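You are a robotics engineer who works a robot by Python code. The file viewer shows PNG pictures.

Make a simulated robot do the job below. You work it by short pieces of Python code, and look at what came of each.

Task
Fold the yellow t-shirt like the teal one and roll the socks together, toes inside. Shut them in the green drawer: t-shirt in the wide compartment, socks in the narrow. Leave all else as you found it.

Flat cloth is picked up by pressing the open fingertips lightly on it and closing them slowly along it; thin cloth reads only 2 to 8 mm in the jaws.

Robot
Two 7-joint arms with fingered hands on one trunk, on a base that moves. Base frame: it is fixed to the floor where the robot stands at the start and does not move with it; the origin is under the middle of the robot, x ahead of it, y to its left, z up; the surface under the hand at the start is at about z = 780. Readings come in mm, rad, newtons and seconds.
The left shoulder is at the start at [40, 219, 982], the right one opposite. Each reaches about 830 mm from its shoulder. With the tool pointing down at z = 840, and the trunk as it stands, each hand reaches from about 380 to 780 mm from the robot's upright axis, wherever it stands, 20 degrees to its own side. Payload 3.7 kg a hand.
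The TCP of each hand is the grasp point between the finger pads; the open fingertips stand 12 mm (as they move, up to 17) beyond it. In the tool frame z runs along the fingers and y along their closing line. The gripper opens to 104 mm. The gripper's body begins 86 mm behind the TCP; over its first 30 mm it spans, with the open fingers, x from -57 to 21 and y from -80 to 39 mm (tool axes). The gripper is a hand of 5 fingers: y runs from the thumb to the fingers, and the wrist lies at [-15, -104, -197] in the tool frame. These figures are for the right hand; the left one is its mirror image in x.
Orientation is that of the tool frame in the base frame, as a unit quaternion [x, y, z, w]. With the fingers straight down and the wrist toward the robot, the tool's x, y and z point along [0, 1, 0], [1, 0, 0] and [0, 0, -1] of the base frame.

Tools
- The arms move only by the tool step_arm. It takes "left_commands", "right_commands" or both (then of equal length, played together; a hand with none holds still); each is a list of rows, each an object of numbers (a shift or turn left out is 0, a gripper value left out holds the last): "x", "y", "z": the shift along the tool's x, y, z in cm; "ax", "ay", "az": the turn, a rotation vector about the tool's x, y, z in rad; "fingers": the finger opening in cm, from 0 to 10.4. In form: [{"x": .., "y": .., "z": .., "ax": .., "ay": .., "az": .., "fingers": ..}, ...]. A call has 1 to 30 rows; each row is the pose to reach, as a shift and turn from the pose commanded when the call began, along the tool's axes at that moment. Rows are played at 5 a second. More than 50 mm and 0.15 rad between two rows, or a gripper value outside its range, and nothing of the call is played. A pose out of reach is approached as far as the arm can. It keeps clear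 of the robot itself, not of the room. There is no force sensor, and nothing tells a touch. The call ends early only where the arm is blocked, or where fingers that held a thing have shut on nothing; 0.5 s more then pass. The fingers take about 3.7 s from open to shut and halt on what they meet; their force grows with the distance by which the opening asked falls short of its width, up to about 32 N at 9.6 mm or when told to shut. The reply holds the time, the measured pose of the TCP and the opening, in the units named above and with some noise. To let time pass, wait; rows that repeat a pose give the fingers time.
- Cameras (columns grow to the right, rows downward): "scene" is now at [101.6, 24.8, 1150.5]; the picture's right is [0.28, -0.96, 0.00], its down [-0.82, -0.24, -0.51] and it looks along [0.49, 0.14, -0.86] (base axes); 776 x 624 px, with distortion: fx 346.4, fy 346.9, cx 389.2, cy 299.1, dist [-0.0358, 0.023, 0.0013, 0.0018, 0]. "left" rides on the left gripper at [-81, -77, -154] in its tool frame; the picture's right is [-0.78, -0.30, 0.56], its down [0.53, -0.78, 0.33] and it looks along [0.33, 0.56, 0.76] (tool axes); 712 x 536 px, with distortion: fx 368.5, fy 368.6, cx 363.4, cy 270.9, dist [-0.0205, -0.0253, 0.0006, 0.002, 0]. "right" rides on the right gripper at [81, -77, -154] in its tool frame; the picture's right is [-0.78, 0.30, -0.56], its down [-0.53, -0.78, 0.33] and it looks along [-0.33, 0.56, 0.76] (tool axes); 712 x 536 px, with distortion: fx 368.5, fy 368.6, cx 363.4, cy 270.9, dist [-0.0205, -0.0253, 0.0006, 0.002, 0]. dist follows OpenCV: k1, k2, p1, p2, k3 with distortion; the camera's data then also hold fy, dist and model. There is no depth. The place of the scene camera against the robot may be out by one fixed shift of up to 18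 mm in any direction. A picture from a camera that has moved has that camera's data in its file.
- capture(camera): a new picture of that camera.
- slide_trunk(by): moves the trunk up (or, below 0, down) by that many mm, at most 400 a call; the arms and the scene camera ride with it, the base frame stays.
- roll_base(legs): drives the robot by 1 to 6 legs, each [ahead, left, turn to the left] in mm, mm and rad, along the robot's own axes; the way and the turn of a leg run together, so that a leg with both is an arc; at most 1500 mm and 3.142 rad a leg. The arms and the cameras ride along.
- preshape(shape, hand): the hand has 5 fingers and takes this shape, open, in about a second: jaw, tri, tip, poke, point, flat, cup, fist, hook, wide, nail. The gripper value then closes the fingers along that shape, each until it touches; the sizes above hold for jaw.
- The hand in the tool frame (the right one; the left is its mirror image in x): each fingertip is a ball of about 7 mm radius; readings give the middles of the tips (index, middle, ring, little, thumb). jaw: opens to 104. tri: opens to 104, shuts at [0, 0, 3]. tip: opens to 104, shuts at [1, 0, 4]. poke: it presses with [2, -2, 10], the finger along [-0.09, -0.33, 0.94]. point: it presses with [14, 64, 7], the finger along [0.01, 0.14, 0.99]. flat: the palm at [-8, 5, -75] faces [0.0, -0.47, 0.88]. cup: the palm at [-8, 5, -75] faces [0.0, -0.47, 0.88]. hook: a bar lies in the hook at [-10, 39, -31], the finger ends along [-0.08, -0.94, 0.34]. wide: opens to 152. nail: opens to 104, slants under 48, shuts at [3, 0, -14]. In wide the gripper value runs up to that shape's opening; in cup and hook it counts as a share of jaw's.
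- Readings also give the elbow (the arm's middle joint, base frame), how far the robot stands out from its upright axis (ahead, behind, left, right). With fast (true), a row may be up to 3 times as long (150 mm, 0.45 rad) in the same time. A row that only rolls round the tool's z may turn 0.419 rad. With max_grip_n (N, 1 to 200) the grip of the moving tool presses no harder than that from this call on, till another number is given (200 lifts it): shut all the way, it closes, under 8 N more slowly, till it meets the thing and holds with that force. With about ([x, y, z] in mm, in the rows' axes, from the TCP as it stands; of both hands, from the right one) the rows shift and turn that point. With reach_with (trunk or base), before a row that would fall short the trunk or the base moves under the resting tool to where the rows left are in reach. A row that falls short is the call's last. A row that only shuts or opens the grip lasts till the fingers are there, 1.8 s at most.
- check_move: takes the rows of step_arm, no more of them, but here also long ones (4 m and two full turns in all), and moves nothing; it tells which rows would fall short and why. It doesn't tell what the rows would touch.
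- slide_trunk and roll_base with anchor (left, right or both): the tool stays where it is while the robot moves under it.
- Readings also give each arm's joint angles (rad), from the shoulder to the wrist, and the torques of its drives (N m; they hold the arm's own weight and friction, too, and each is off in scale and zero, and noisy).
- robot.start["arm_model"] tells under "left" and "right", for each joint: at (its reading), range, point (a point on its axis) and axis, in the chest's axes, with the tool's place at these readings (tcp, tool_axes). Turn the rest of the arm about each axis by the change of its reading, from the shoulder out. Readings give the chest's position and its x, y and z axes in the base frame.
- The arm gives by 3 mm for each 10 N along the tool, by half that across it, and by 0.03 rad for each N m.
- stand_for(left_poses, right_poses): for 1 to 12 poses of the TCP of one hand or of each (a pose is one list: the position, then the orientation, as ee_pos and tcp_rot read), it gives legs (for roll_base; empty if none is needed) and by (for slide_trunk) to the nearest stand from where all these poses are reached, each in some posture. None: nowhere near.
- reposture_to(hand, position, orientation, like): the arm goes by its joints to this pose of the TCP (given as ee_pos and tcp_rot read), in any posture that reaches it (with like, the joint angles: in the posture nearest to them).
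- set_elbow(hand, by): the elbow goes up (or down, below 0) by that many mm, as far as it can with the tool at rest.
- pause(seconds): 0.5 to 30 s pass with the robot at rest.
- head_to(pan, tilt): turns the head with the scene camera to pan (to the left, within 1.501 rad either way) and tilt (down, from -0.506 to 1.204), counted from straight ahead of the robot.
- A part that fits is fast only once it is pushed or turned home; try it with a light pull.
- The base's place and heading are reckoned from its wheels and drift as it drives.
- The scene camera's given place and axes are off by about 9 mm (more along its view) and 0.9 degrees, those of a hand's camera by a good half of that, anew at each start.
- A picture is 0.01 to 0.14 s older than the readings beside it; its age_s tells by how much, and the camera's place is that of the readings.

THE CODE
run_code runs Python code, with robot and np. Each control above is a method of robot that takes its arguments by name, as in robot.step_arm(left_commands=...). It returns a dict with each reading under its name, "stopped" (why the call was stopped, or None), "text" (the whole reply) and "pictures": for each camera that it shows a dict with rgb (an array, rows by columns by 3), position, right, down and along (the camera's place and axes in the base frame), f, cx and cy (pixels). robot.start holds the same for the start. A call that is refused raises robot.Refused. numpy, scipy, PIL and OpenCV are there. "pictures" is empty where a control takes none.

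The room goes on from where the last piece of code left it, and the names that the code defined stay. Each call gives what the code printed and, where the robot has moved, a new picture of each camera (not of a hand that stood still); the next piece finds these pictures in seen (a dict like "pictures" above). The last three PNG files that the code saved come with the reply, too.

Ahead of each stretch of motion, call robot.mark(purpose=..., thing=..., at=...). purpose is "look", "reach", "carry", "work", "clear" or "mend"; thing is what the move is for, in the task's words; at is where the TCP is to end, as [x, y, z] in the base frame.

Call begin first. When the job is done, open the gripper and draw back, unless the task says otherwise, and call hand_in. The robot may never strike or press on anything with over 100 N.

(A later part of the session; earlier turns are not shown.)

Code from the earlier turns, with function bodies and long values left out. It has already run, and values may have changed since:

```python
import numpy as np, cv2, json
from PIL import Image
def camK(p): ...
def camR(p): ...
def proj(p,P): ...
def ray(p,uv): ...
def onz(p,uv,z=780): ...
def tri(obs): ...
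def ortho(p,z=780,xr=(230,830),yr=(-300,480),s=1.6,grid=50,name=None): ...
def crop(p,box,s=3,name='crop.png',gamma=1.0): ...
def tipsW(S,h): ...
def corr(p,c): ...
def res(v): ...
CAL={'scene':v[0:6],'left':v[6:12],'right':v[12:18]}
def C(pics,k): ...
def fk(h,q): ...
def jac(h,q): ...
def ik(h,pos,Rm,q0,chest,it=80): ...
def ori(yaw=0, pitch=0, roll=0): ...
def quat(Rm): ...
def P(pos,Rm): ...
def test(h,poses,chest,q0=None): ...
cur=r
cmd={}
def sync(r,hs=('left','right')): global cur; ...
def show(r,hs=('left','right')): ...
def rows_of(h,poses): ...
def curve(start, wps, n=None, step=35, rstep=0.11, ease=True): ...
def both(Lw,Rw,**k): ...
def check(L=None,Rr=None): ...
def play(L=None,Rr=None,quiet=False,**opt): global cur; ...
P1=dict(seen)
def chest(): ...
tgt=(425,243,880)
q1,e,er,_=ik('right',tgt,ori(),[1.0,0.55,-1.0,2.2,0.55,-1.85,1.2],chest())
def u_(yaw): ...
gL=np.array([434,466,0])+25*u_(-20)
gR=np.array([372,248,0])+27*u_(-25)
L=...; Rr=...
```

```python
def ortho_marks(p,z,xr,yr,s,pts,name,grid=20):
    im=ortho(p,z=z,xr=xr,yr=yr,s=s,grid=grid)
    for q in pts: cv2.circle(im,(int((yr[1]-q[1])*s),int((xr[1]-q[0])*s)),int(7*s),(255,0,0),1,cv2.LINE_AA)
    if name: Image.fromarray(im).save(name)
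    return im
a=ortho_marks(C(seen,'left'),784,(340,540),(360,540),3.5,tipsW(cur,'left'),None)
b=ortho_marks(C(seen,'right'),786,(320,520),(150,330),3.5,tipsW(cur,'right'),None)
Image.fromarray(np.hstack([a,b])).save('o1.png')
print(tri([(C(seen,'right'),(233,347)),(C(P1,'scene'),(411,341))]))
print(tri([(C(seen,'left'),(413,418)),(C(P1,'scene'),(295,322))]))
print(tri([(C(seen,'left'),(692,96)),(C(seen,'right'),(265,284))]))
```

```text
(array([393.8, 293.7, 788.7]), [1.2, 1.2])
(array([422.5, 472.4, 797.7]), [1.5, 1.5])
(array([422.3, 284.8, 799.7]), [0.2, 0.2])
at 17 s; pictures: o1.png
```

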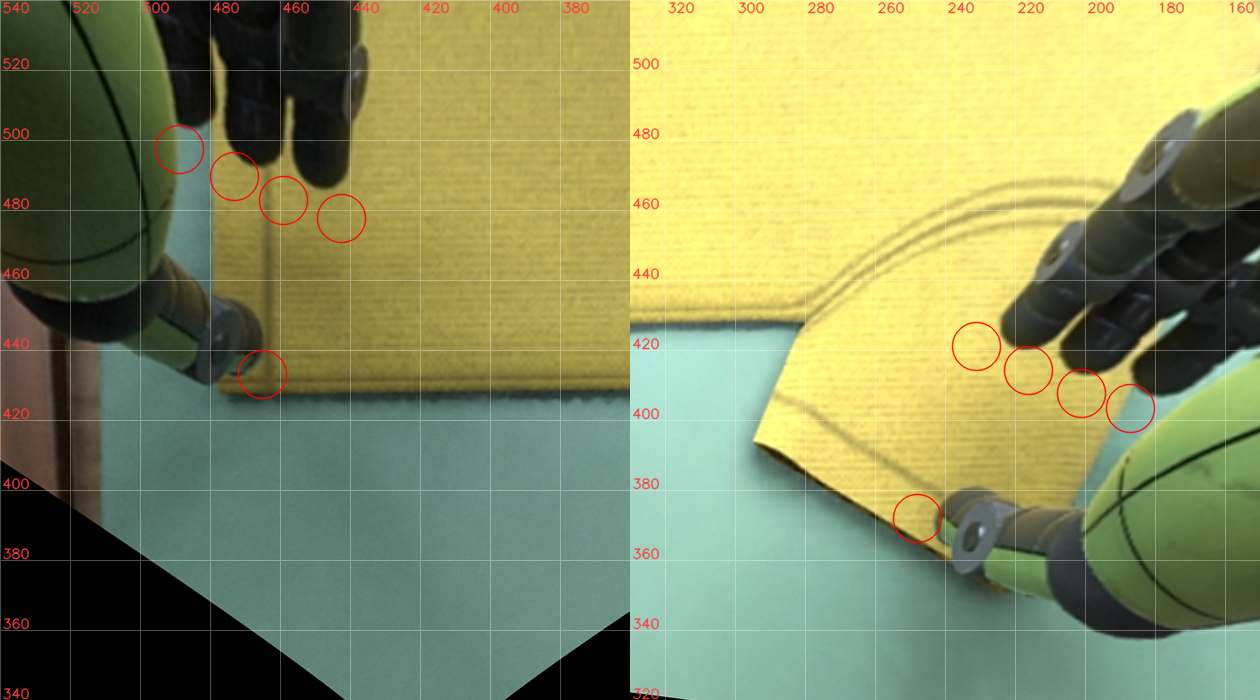

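```python
def Fz(r,h,ref):
    # rough contact force from the torque change against a free reading
    J=jac(h,r[h+'_joint angles'])[:3]/1000
    dt=np.array(r[h+'_joint torques'])-np.array(ref[h+'_joint torques'])
    return np.linalg.lstsq(J.T,-dt,rcond=None)[0].round(1)
ref=cur
gL=gL+[-3,-3,0]; gR=gR+[-1,1,0]
L,Rr=both([((gL[0],gL[1],797),ori(-20),34)],[((gR[0],gR[1],797),ori(-25),36)],step=7)
r=play(L,Rr);print(Fz(r,'left',ref),Fz(r,'right',ref))
```

```text
t 18.2 stopped None base [-15.2, 327.9, 0.004] chest [-14.6, 324.1, 1050.6]
left [453.8, 454.4, 798.6] err [-0.7 -0.   1.6] rerr [0.001 0.006 0.001] w 32.8 q [0.78, 0.66, -0.79, 2.08, 0.71, -1.51, 0.63]
    tau [11.51, 2.59, 7.62, 3.08, -0.47, 0.62, 0.19] tips [[-6.4, 24.3, 4.1], [10.8, 23.5, 3.8], [26.5, 25.1, -0.1], [-0.4, -25.4, 2.4]]
right [394.8, 237.1, 797.6] err [-0.7 -0.5  0.6] rerr [-0.002  0.003  0.002] w 36.8 q [1.44, 0.48, -1.64, 2.18, 0.84, -1.87, 2.06]
    tau [12.09, -1.28, 5.92, 1.02, -0.44, -0.25, 0.0] tips [[5.9, 25.4, 4.2], [-10.5, 25.4, 3.1], [-26.9, 25.9, 0.5], [0.5, -26.3, 2.8]]
[ 0.9 -0.6  1. ] [ 0.2 -0.3 -0.7]
at 18 s; pictures: scene, right, left
```

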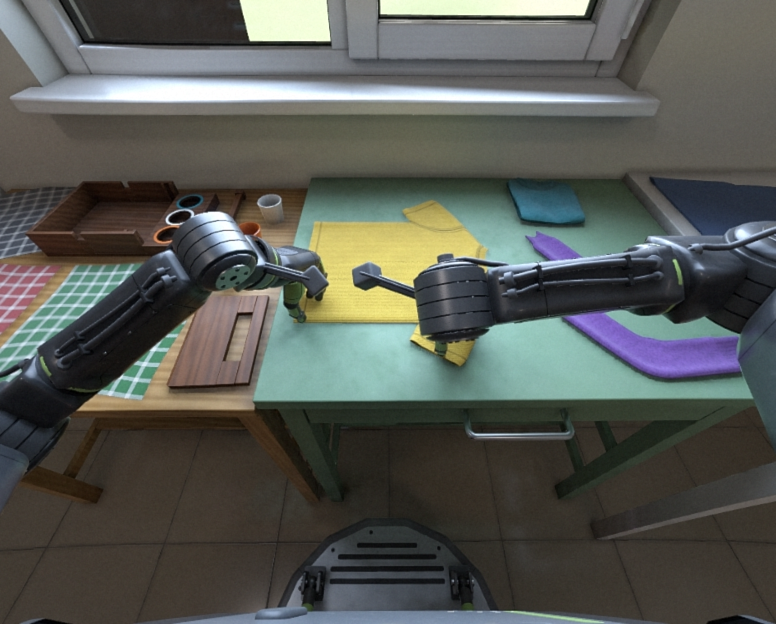

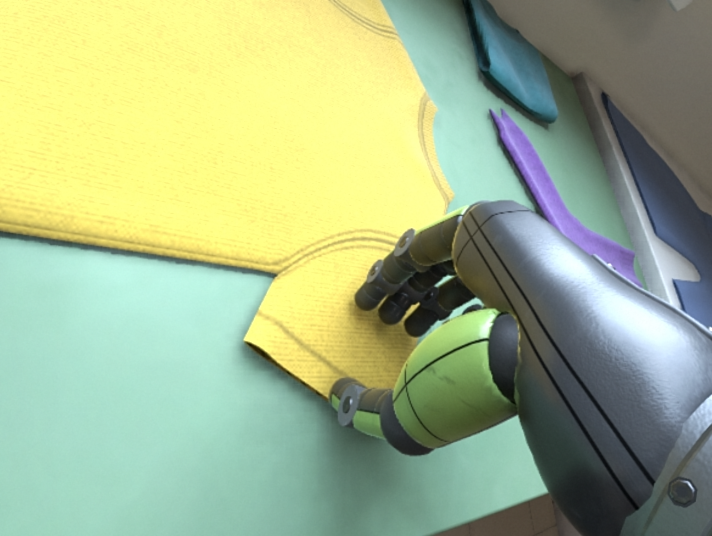

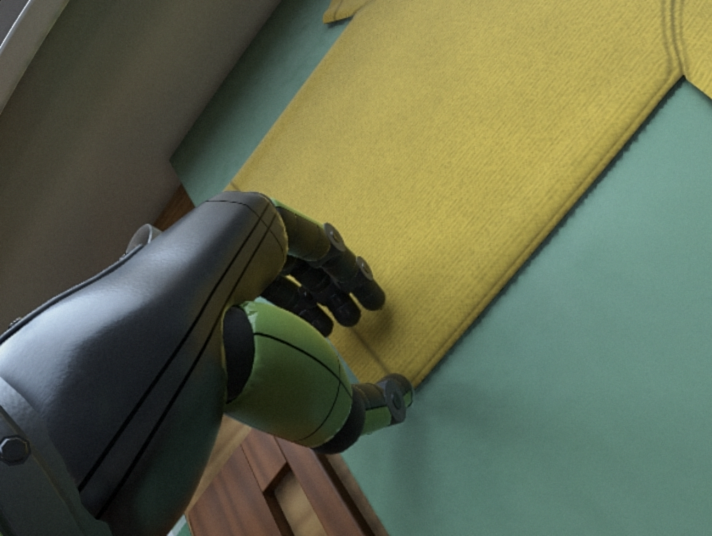

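```python
def touch(hs,zmin,dz=2.0,thr=3.5,ref=None):
    ref=ref or cur;done={h:False for h in hs}
    e0={h:ref[h+'_ee_pos'][2]-cmd[h][0][2] for h in hs}
    while not all(done.values()):
        T={h:[(cmd[h][0]-[0,0,dz],cmd[h][1],cmd[h][2])] for h in hs if not done[h]}
        r=play(T.get('left'),T.get('right'),quiet=True)
        for h in T:
            F=Fz(r,h,ref);e=r[h+'_ee_pos'][2]-cmd[h][0][2]
            print(h,'cmd',round(cmd[h][0][2],1),'meas',r[h+'_ee_pos'][2],'F',F,'tips',[r[h+'_fingertips'][i][1:] for i in(0,1,4)])
            if F[2]>thr or e-e0[h]>1.8 or cmd[h][0][2]<=zmin: done[h]=True
        if r['stopped']:break
    return r
r=touch(['left','right'],787,dz=2.5)
```

```text
left cmd 794.5 meas 796.0 F [ 1.1 -1.9 -2. ] tips [[24.3, 4.1], [23.5, 3.8], [-25.4, 2.4]]
right cmd 794.5 meas 794.5 F [-0.2 -0.5  1.2] tips [[25.4, 4.2], [25.4, 3.1], [-26.3, 2.8]]
left cmd 792.0 meas 793.4 F [ 1.7 -2.1 -1.4] tips [[24.3, 4.1], [23.5, 3.8], [-25.4, 2.4]]
right cmd 792.0 meas 793.2 F [0.7 1.1 2. ] tips [[25.4, 4.2], [25.4, 3.1], [-26.3, 2.8]]
left cmd 789.5 meas 792.2 F [ 0.4 -0.1  1.8] tips [[24.3, 4.1], [23.5, 3.8], [-25.4, 2.4]]
right cmd 789.5 meas 792.9 F [-2.9 -0.7 10.7] tips [[23.9, 2.7], [25.4, 3.1], [-25.4, 3.1]]
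left cmd 787.0 meas 791.5 F [ 2.4 -1.9  6. ] tips [[23.2, 4.3], [23.5, 3.8], [-25.0, 2.9]]
at 22 s; pictures: scene, right, left
```

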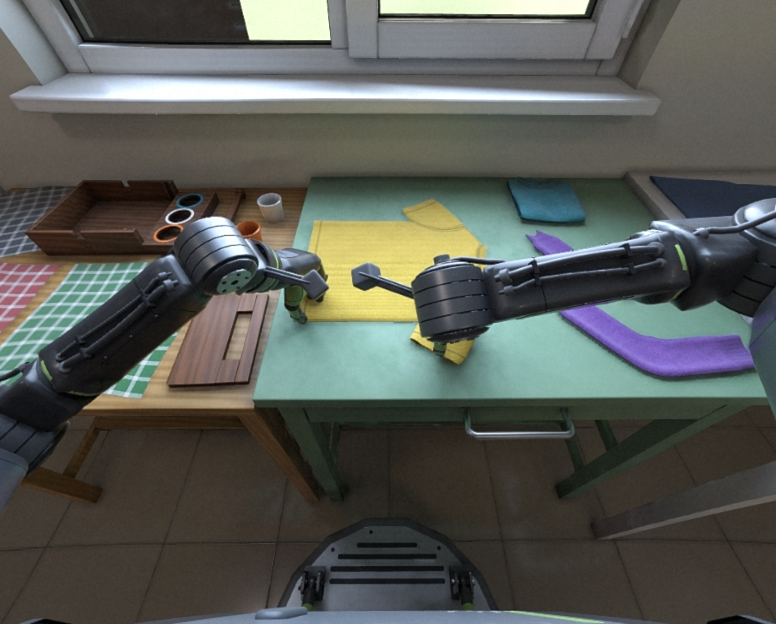

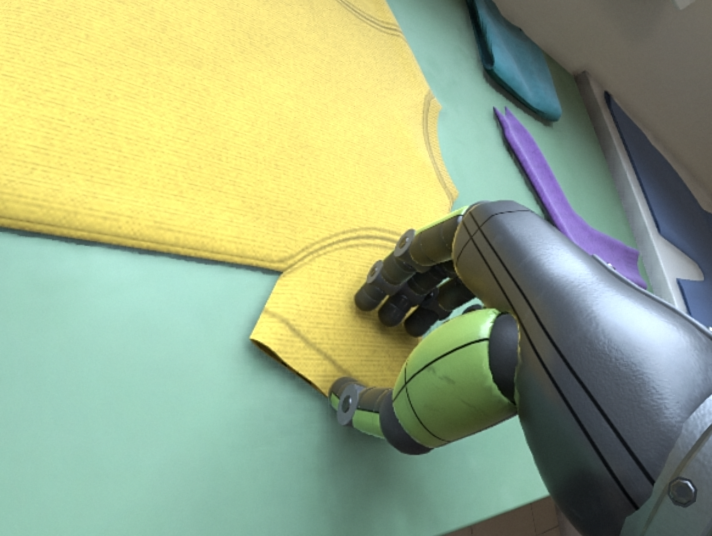

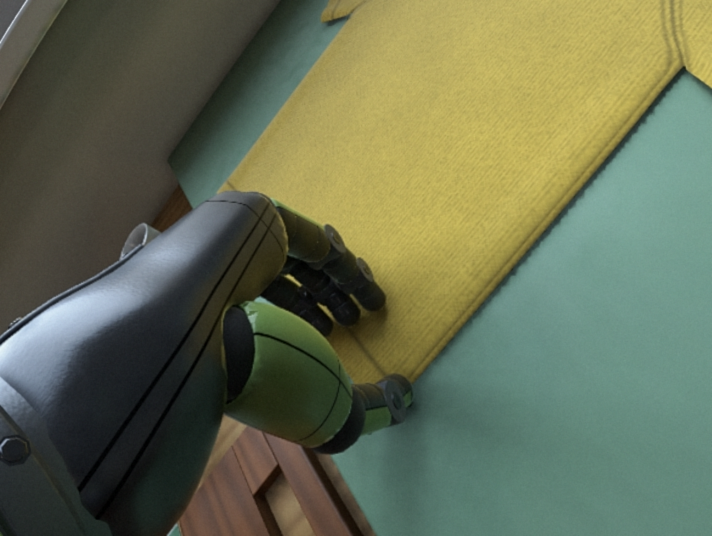

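```python
def pinch_rows(h,shift=0.5,n=8,z=None,wend=0):
    # shift: share of the closing by which the hand moves along its closing line (+: fingers stay, -: thumb stays)
    p,Rm,w=cmd[h];u=Rm[:,1].copy();u[2]=0;u/=np.linalg.norm(u);out=[]
    for i in range(1,n+1):
        wi=w+(wend-w)*i/n;q=p+u*shift*(w-max(wi,5))
        if z is not None:q[2]=z
        out.append((q,Rm,wi))
    return out+[out[-1]]*2
robot.mark(purpose='work',thing='yellow t-shirt: pinch near edge and sleeve',at=cmd['left'][0].tolist())
r=play(pinch_rows('left',0.35,z=788),pinch_rows('right',0.35,z=790.5))
```

```text
t 24.4 stopped None base [-15.2, 327.9, 0.004] chest [-16.2, 323.4, 1047.2]
left [463.2, 449.3, 792.4] err [-0.8 -1.7  4.4] rerr [-0.003 -0.002 -0.002] w 2.8 q [0.79, 0.64, -0.8, 2.04, 0.7, -1.49, 0.61]
    tau [10.35, 3.69, 5.86, 1.9, -0.37, -0.05, 0.01] tips [[-8.1, 12.7, 5.1], [11.8, 5.5, 1.8], [26.6, 4.1, -0.1], [-1.0, 4.5, -2.2]]
right [403.9, 233.0, 793.1] err [-1.4 -0.   2.6] rerr [-0.004 -0.     0.002] w 0.4 q [1.52, 0.49, -1.73, 2.15, 0.88, -1.78, 2.09]
    tau [10.22, -0.63, 4.16, 0.57, -0.1, 0.21, -0.04] tips [[6.1, 9.8, 5.0], [-10.8, 5.0, 3.3], [-26.7, 2.1, -0.2], [1.8, 1.2, -0.6]]
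at 24 s; pictures: scene, right, left
```

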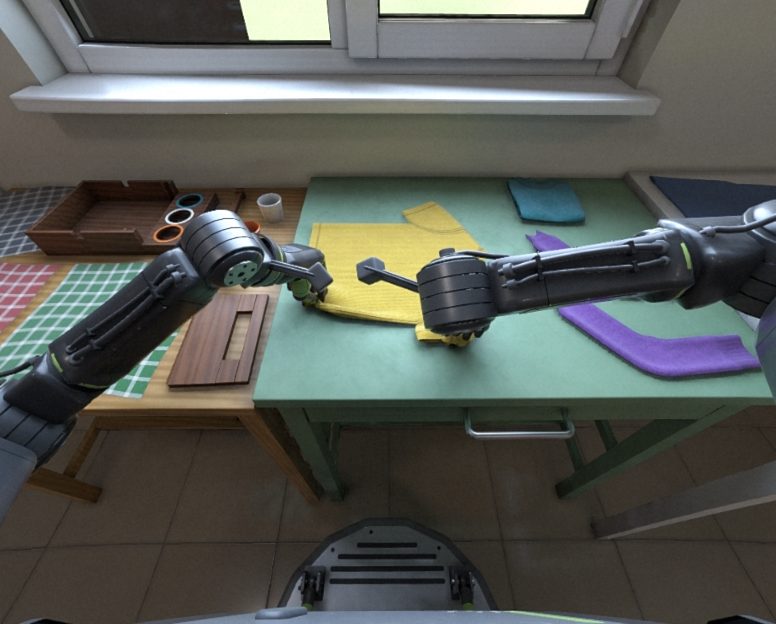

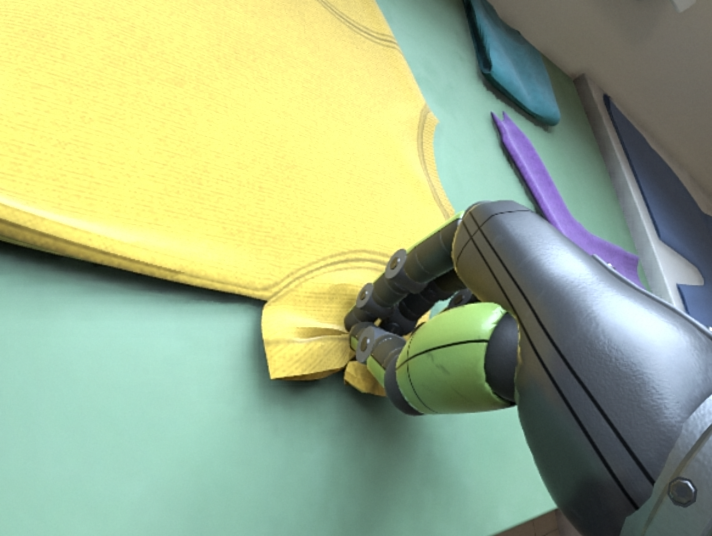

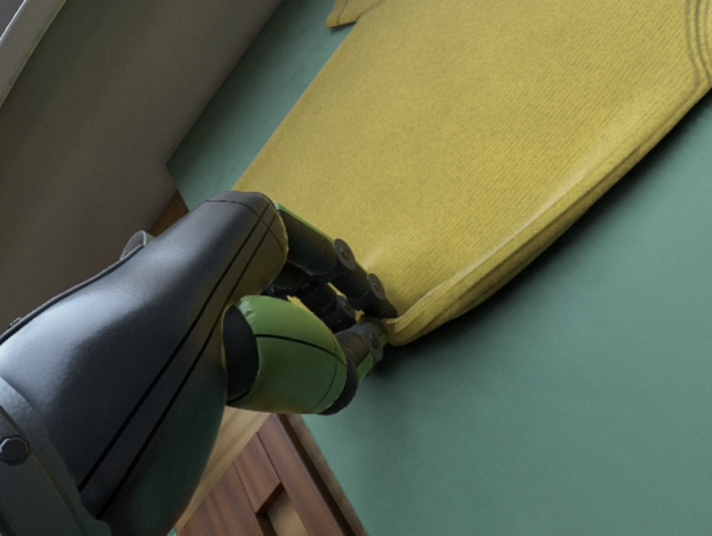

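```python
robot.mark(purpose='work',thing='yellow t-shirt: fold near side in',at=[525,455,808])
L,Rr=both([((470,451,812),ori(-18),0),((488,454,828),ori(-12),0)],[((420,233,832),ori(-20),0),((450,234,862),ori(-12),0),((492,235,875),ori(-3),0)],step=16)
print(len(L));r=play(L,Rr)
```

```text
10
t 27.0 stopped None base [-15.2, 327.9, 0.004] chest [-14.4, 323.2, 1048.8]
left [487.9, 453.0, 829.0] err [-0.1 -1.   1. ] rerr [ 0.005  0.004 -0.   ] w 1.2 q [0.9, 0.58, -0.78, 1.98, 0.68, -1.63, 0.71]
    tau [13.45, 1.98, 7.84, 2.93, -0.52, 0.6, 0.18] tips [[-6.4, 12.1, 5.8], [11.8, 5.5, 1.8], [26.0, 2.9, -0.4], [-1.0, 4.5, -2.2]]
right [491.5, 235.1, 874.6] err [-0.5  0.1 -0.4] rerr [0.001 0.001 0.004] w 0.0 q [1.66, 0.59, -1.6, 1.93, 1.01, -1.45, 1.43]
    tau [13.4, -1.14, 6.76, -0.46, -0.57, 0.1, -0.05] tips [[6.1, 9.8, 5.0], [-10.8, 5.0, 3.3], [-27.6, 1.0, -0.9], [2.2, 4.6, -1.6]]
at 27 s; pictures: scene, right, left
```

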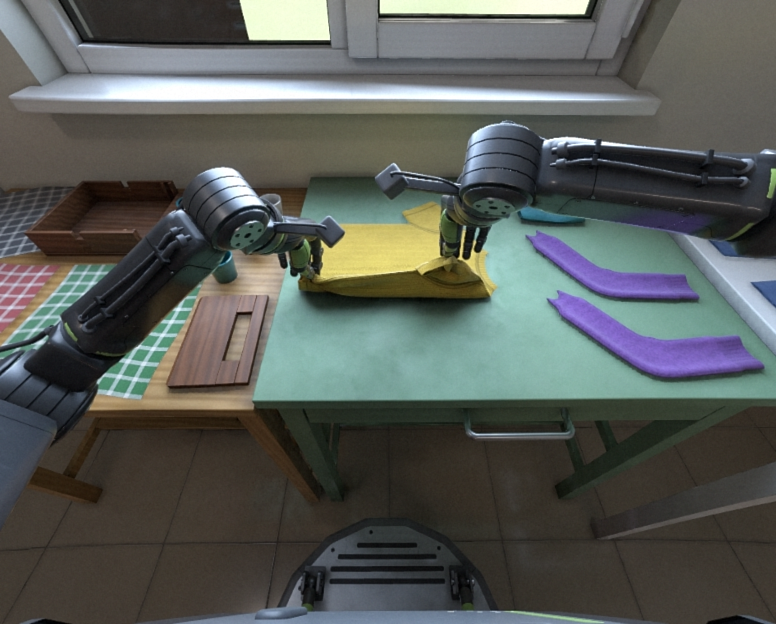

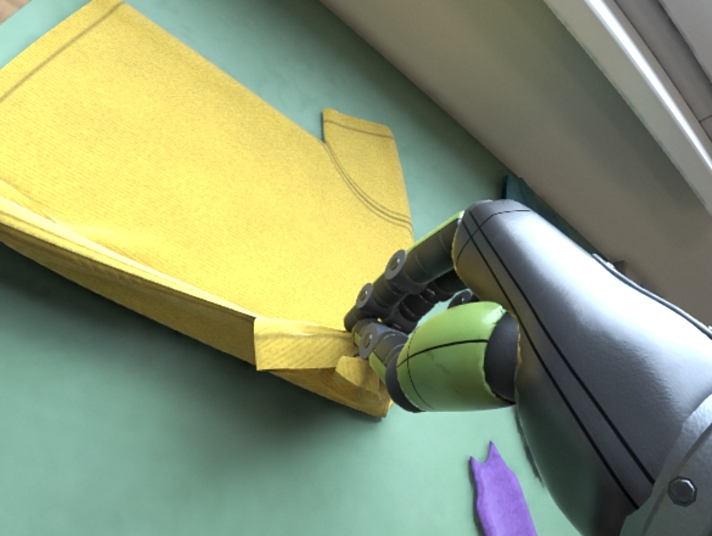

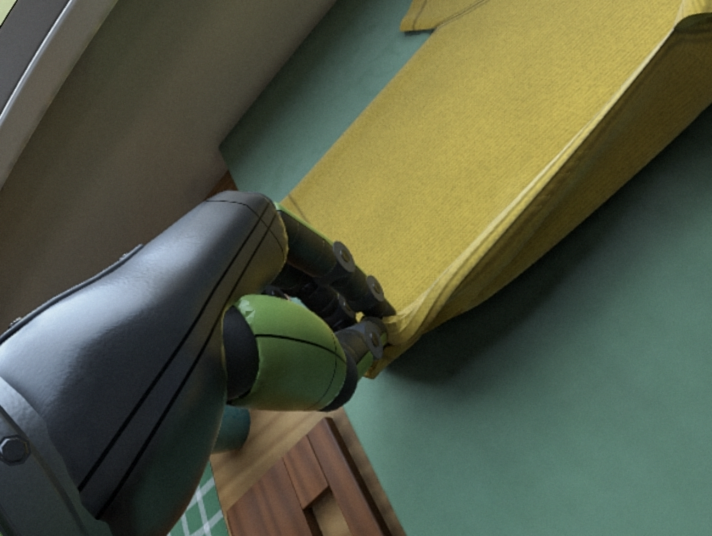

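```python
L,Rr=both([((512,457,826),ori(-8,-5),0),((532,459,813),ori(-5,-14),0)],[((535,238,866),ori(0,-5),0),((570,240,842),ori(0,-12),0),((588,241,818),ori(0,-20),0)],step=16)
print(len(L));r=play(L,Rr)
def top(name='o1.png',z=786,xr=(330,830),yr=(80,540),s=2.2,cam='scene',grid=20):
    p=robot.capture(camera=cam)['pictures'][cam]
    return ortho(corr(p,CAL[cam]),z=z,xr=xr,yr=yr,s=s,grid=grid,name=name)
top();
```

```text
9
t 29.6 stopped None base [-15.2, 327.9, 0.004] chest [-13.4, 323.7, 1051.0]
left [531.9, 457.8, 814.1] err [-0.1 -1.2  1.1] rerr [ 0.002 -0.002  0.001] w 1.2 q [1.03, 0.42, -0.8, 1.58, 0.75, -1.72, 0.65]
    tau [15.74, 0.91, 7.74, 3.0, -0.19, 0.32, 0.07] tips [[-7.9, 11.3, 4.6], [11.0, 6.6, 2.6], [26.0, 2.9, -0.4], [-1.5, 3.7, -1.6]]
right [586.6, 241.7, 816.9] err [-1.4  0.7 -1.1] rerr [-0.002  0.003  0.005] w 0.0 q [1.55, 0.29, -1.57, 1.08, 1.34, -1.35, 0.81]
    tau [17.36, -0.4, 5.55, 0.52, -0.29, 0.47, 0.0] tips [[6.1, 9.8, 5.0], [-10.8, 5.0, 3.3], [-27.6, 1.0, -0.9], [2.2, 4.6, -1.6]]
at 30 s; pictures: scene, right, left, o1.png
```

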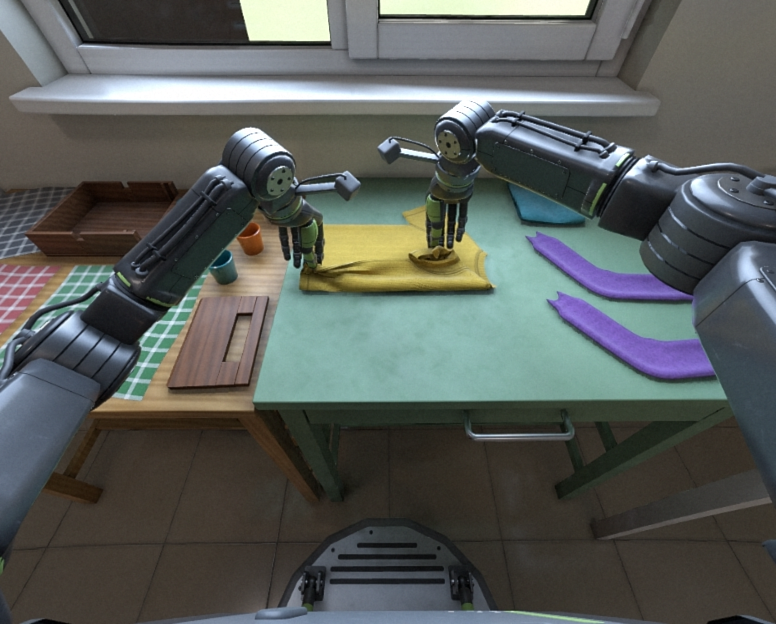

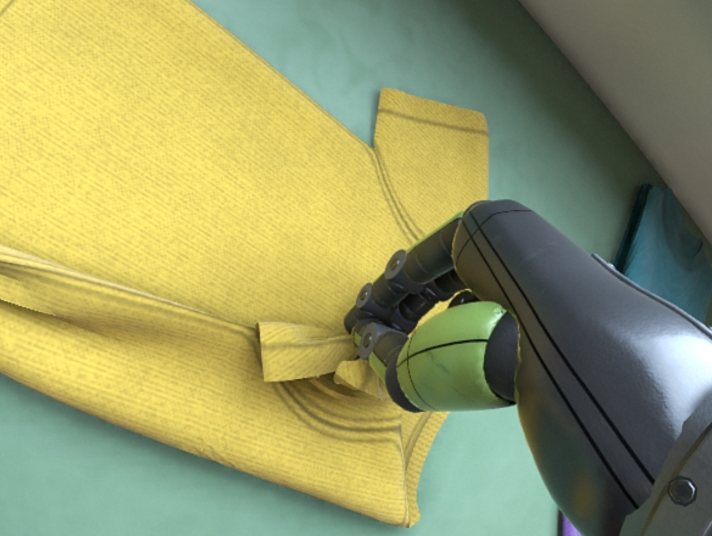

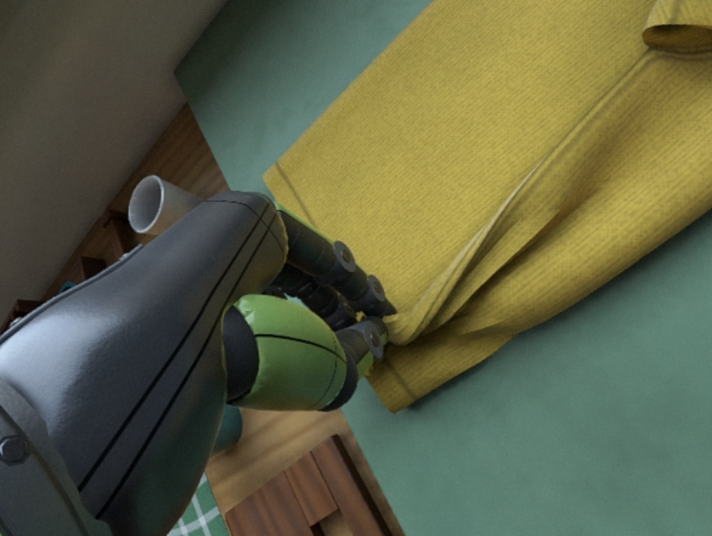

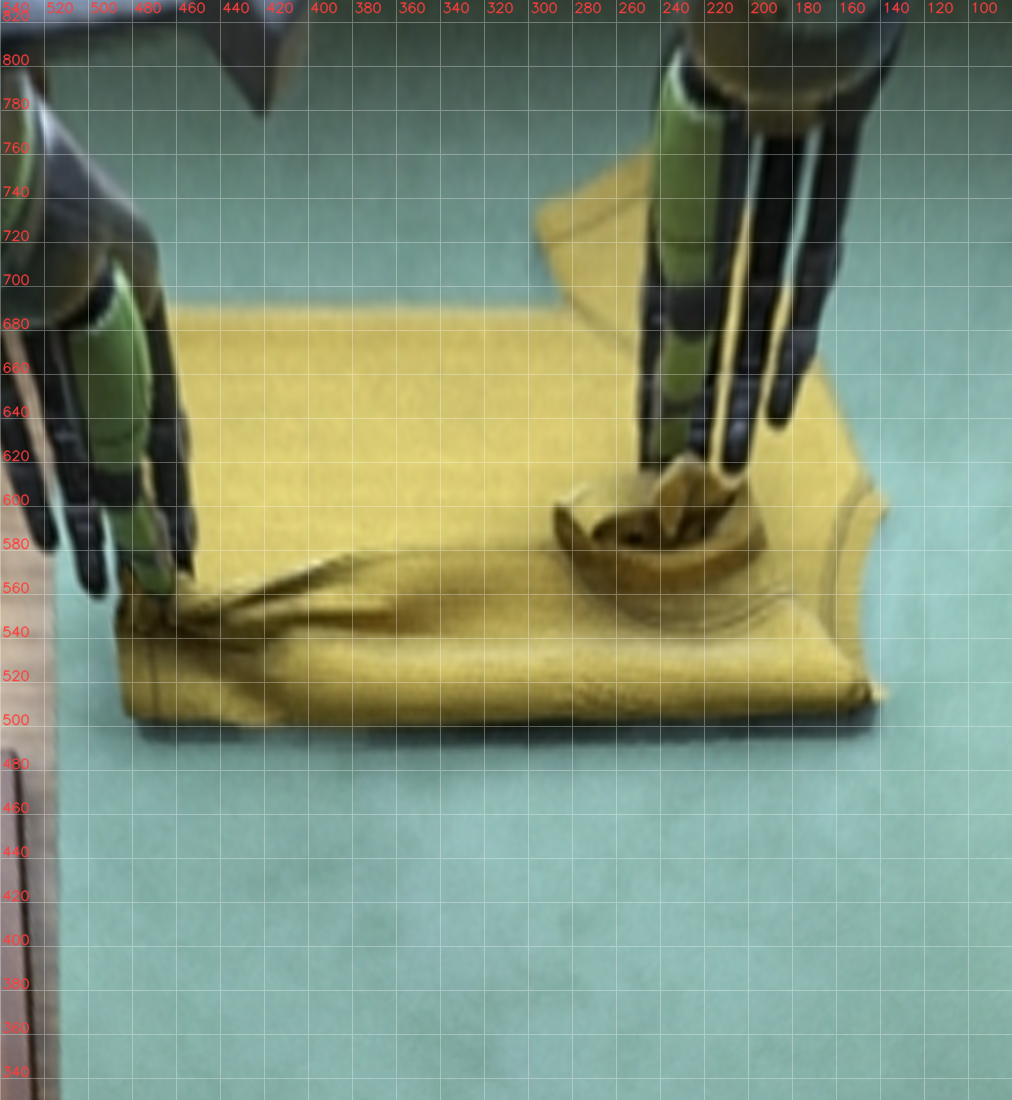

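```python
L,Rr=both([((519,459,804),ori(-5,-14),0)],[((574,241,805),ori(0,-20),0)],step=6)
r=play(L,Rr,quiet=True)
robot.mark(purpose='clear',thing='yellow t-shirt',at=[570,459,850])
def open_rows(h,w=30,shift=0.4,n=5,dz=2):
    p,Rm,w0=cmd[h];u=Rm[:,1].copy();u[2]=0;u/=np.linalg.norm(u)
    return [(p+u*shift*w*i/n+[0,0,dz*i/n],Rm,w0+(w-w0)*i/n) for i in range(1,n+1)]
a=open_rows('left');b=open_rows('right')
a+=curve(a[-1],[((556,459,812),ori(-5,-10),34),((585,459,850),ori(0,0),34)],n=7)
b+=curve(b[-1],[((620,241,813),ori(0,-12),34),((650,241,850),ori(0,0),36)],n=7)
r=play(a,b);top();
```

```text
t 33.7 stopped None base [-15.2, 327.9, 0.004] chest [-13.6, 323.6, 1051.1]
left [584.9, 458.6, 851.4] err [-0.1 -0.4  1.4] rerr [ 0.001 -0.001  0.003] w 34.0 q [1.07, 0.41, -0.8, 1.57, 0.58, -1.59, 0.72]
    tau [16.28, 0.24, 7.62, 3.41, -0.32, 0.58, 0.08] tips [[-5.6, 23.7, 4.2], [10.7, 23.6, 4.9], [27.7, 25.1, 0.0], [-0.1, -24.8, 3.5]]
right [649.3, 241.9, 849.2] err [-0.7  0.9 -0.8] rerr [-0.003  0.006  0.   ] w 36.0 q [1.58, 0.32, -1.6, 1.16, 1.08, -1.14, 0.96]
    tau [16.68, -0.48, 5.86, 0.03, -0.53, 0.55, 0.02] tips [[6.1, 25.9, 3.9], [-11.2, 24.9, 4.0], [-28.1, 26.3, -0.1], [0.6, -25.8, 2.9]]
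at 34 s; pictures: scene, right, left, o1.png
```

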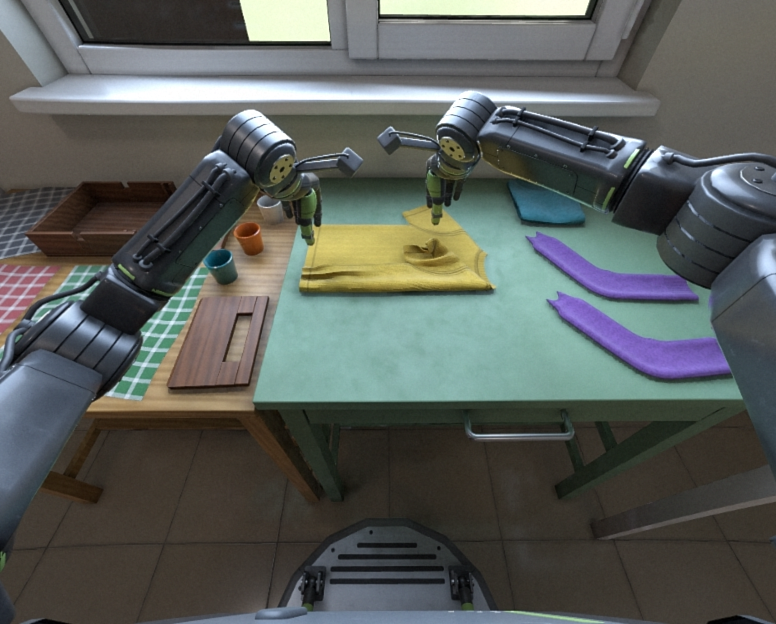

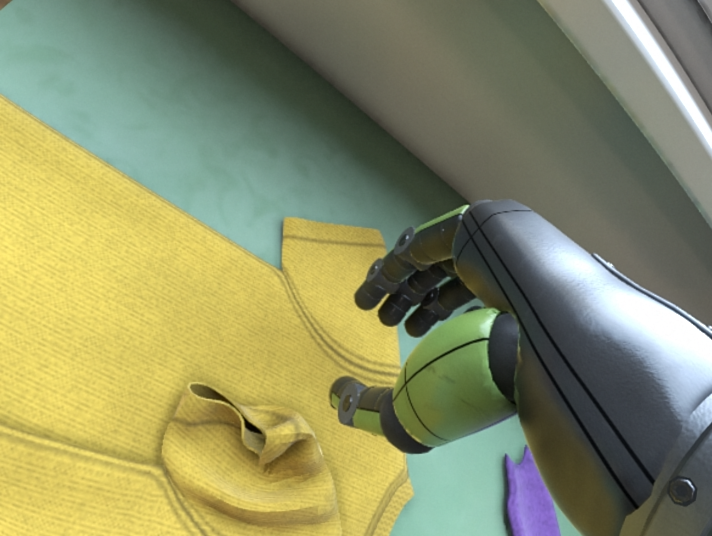

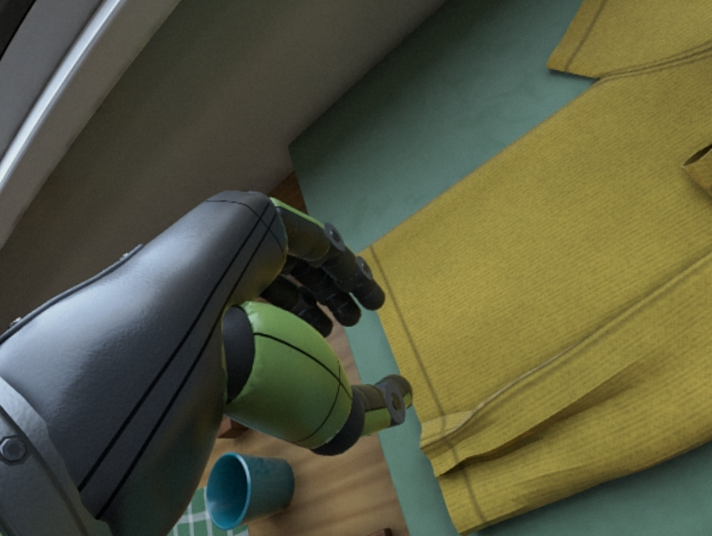

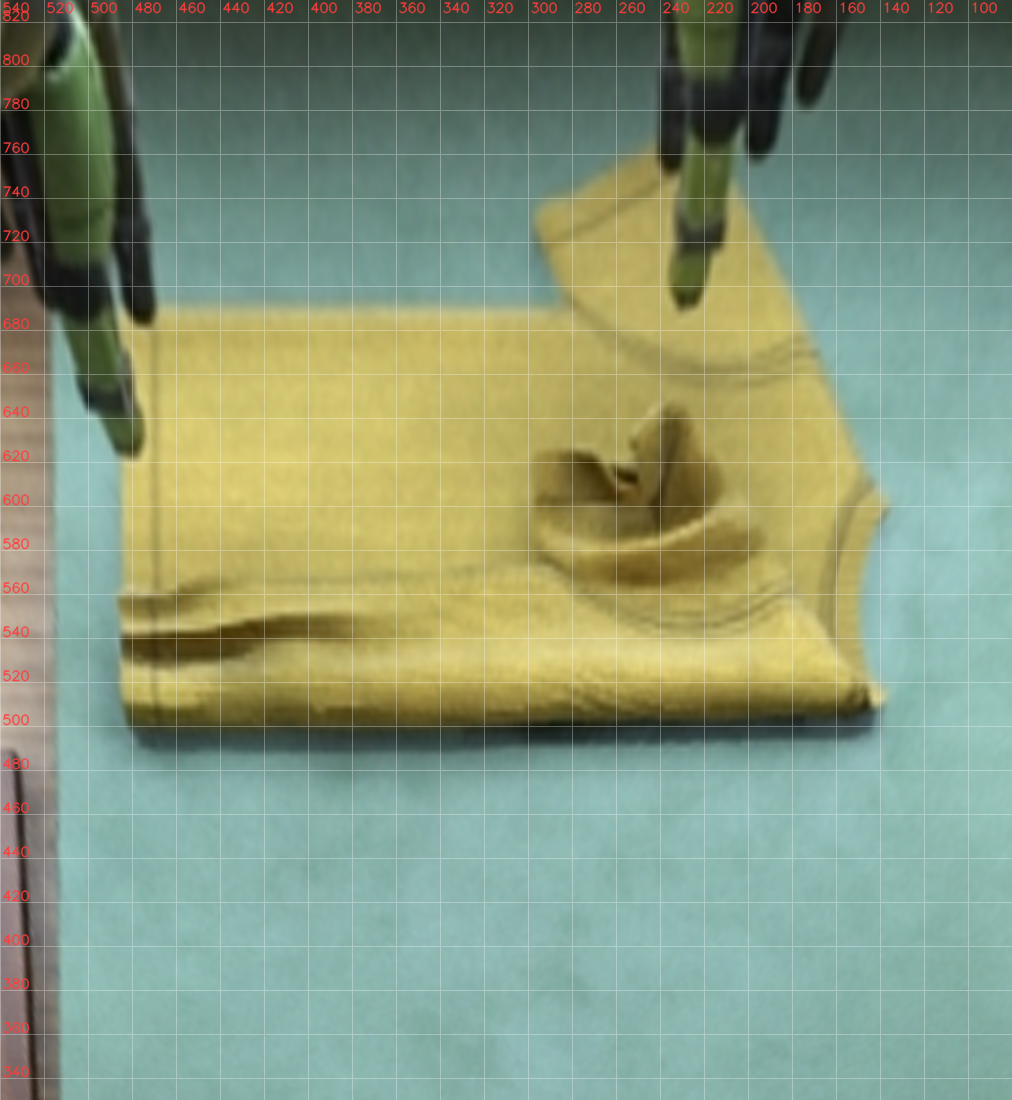

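```python
crop(seen['right'],(130,340,390,536),4,'c1.png',1.0)
crop(seen['scene'],(290,200,510,310),6,'c2.png',1.0)
crop(seen['left'],(380,300,712,536),4,'c3.png',0.8)
print(tri([(C(seen,'right'),(190,383)),(C(seen,'scene'),(405,246))]))
print(tri([(C(seen,'right'),(300,418)),(C(seen,'scene'),(436,238))]))
```

```text
(array([605.1, 297.2, 798.9]), [2.3, 2.3])
(array([611.5, 239.7, 812. ]), [3.5, 3.5])
at 34 s; pictures: c1.png, c2.png, c3.png
```

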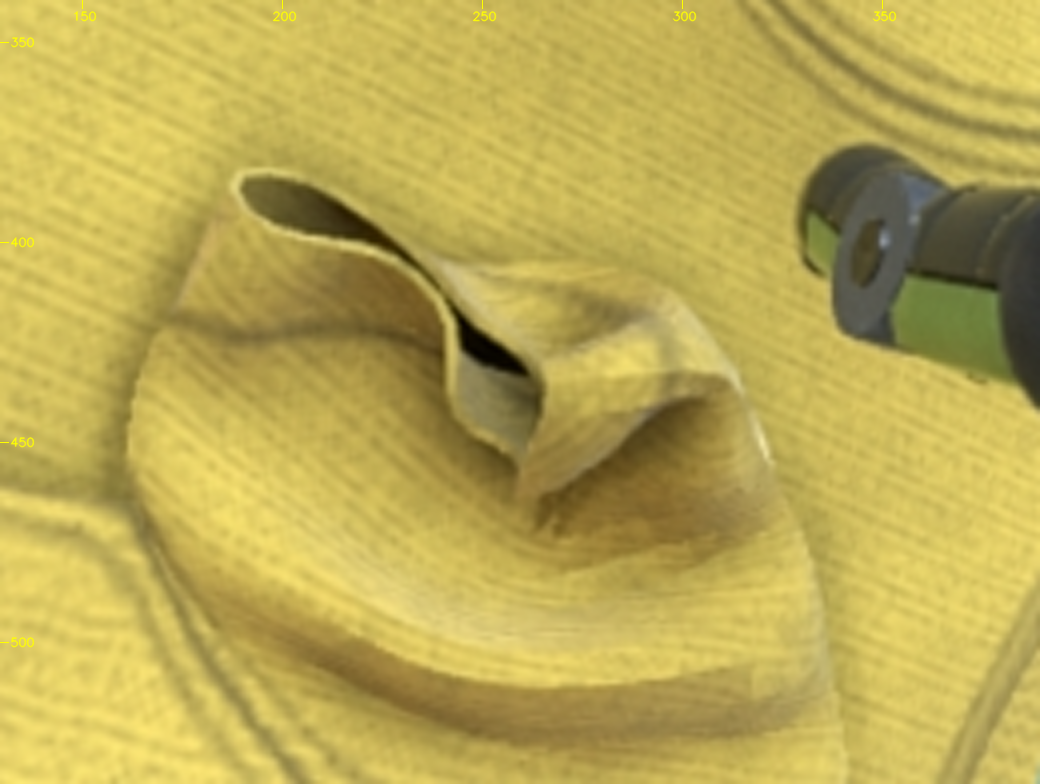

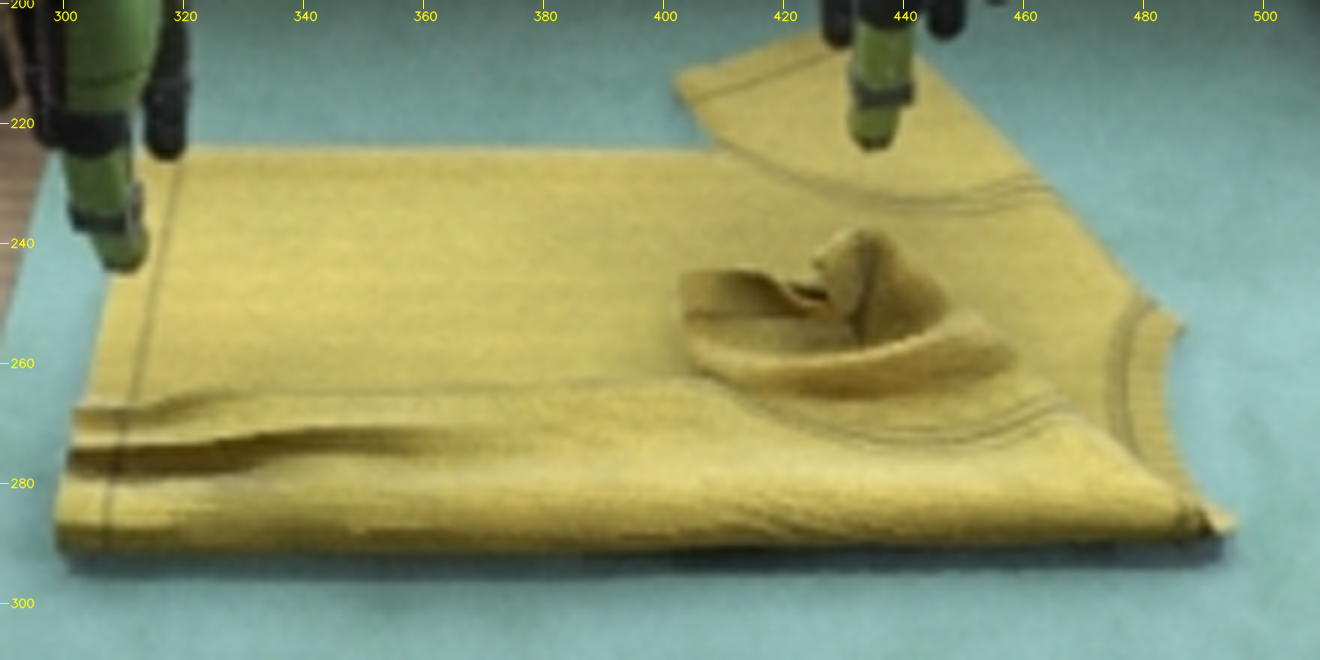

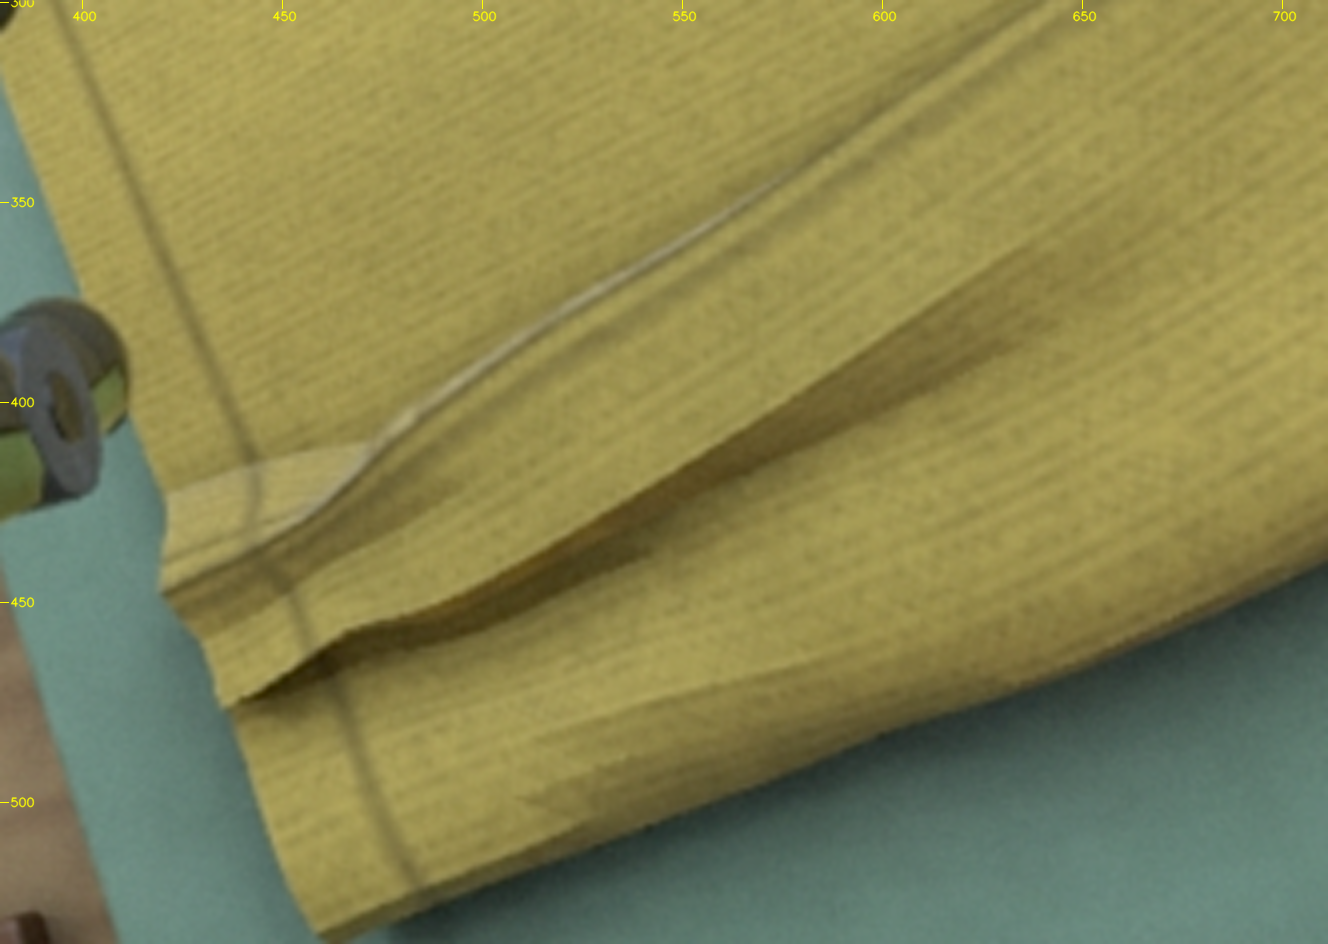

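```python
robot.mark(purpose='work',thing='yellow t-shirt: smooth near sleeve',at=[625,256,808])
L,Rr=both([((540,458,832),ori(0,-10),34),((515,456,808),ori(0,-12),34)],[((590,252,845),ori(0,-10),36),((556,256,810),ori(0,-12),36)],step=22)
a=curve(L[-1],[((525,456,803),ori(0,-12),34),((555,456,802),ori(0,-10),34),((585,456,808),ori(0,-6),34),((625,456,835),ori(0,0),34)],n=12)
b=curve(Rr[-1],[((570,256,806),ori(0,-12),36),((600,254,804),ori(0,-10),36),((625,252,803),ori(0,-6),36),((665,250,835),ori(0,0),36)],n=12)
r=play(L+a,Rr+b);top();
```

```text
t 37.8 stopped None base [-15.2, 327.9, 0.004] chest [-13.2, 323.6, 1050.5]
left [625.0, 455.8, 835.9] err [ 0.  -0.2  0.9] rerr [0.001 0.004 0.   ] w 34.0 q [1.11, 0.34, -0.82, 1.35, 0.56, -1.48, 0.64]
    tau [17.28, -0.38, 7.3, 3.8, -0.42, 0.71, 0.12] tips [[-5.6, 23.7, 4.2], [10.7, 23.6, 4.9], [27.7, 25.1, 0.0], [-0.1, -24.8, 3.5]]
right [664.6, 250.9, 834.2] err [-0.4  0.9 -0.8] rerr [-0.003  0.006  0.001] w 36.0 q [1.56, 0.26, -1.62, 1.03, 1.09, -1.09, 0.91]
    tau [17.17, -1.03, 5.67, 0.0, -0.48, 0.62, -0.01] tips [[6.1, 25.9, 3.9], [-11.2, 24.9, 4.0], [-28.1, 26.3, -0.1], [0.6, -25.8, 2.9]]
at 38 s; pictures: scene, right, left, o1.png
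```

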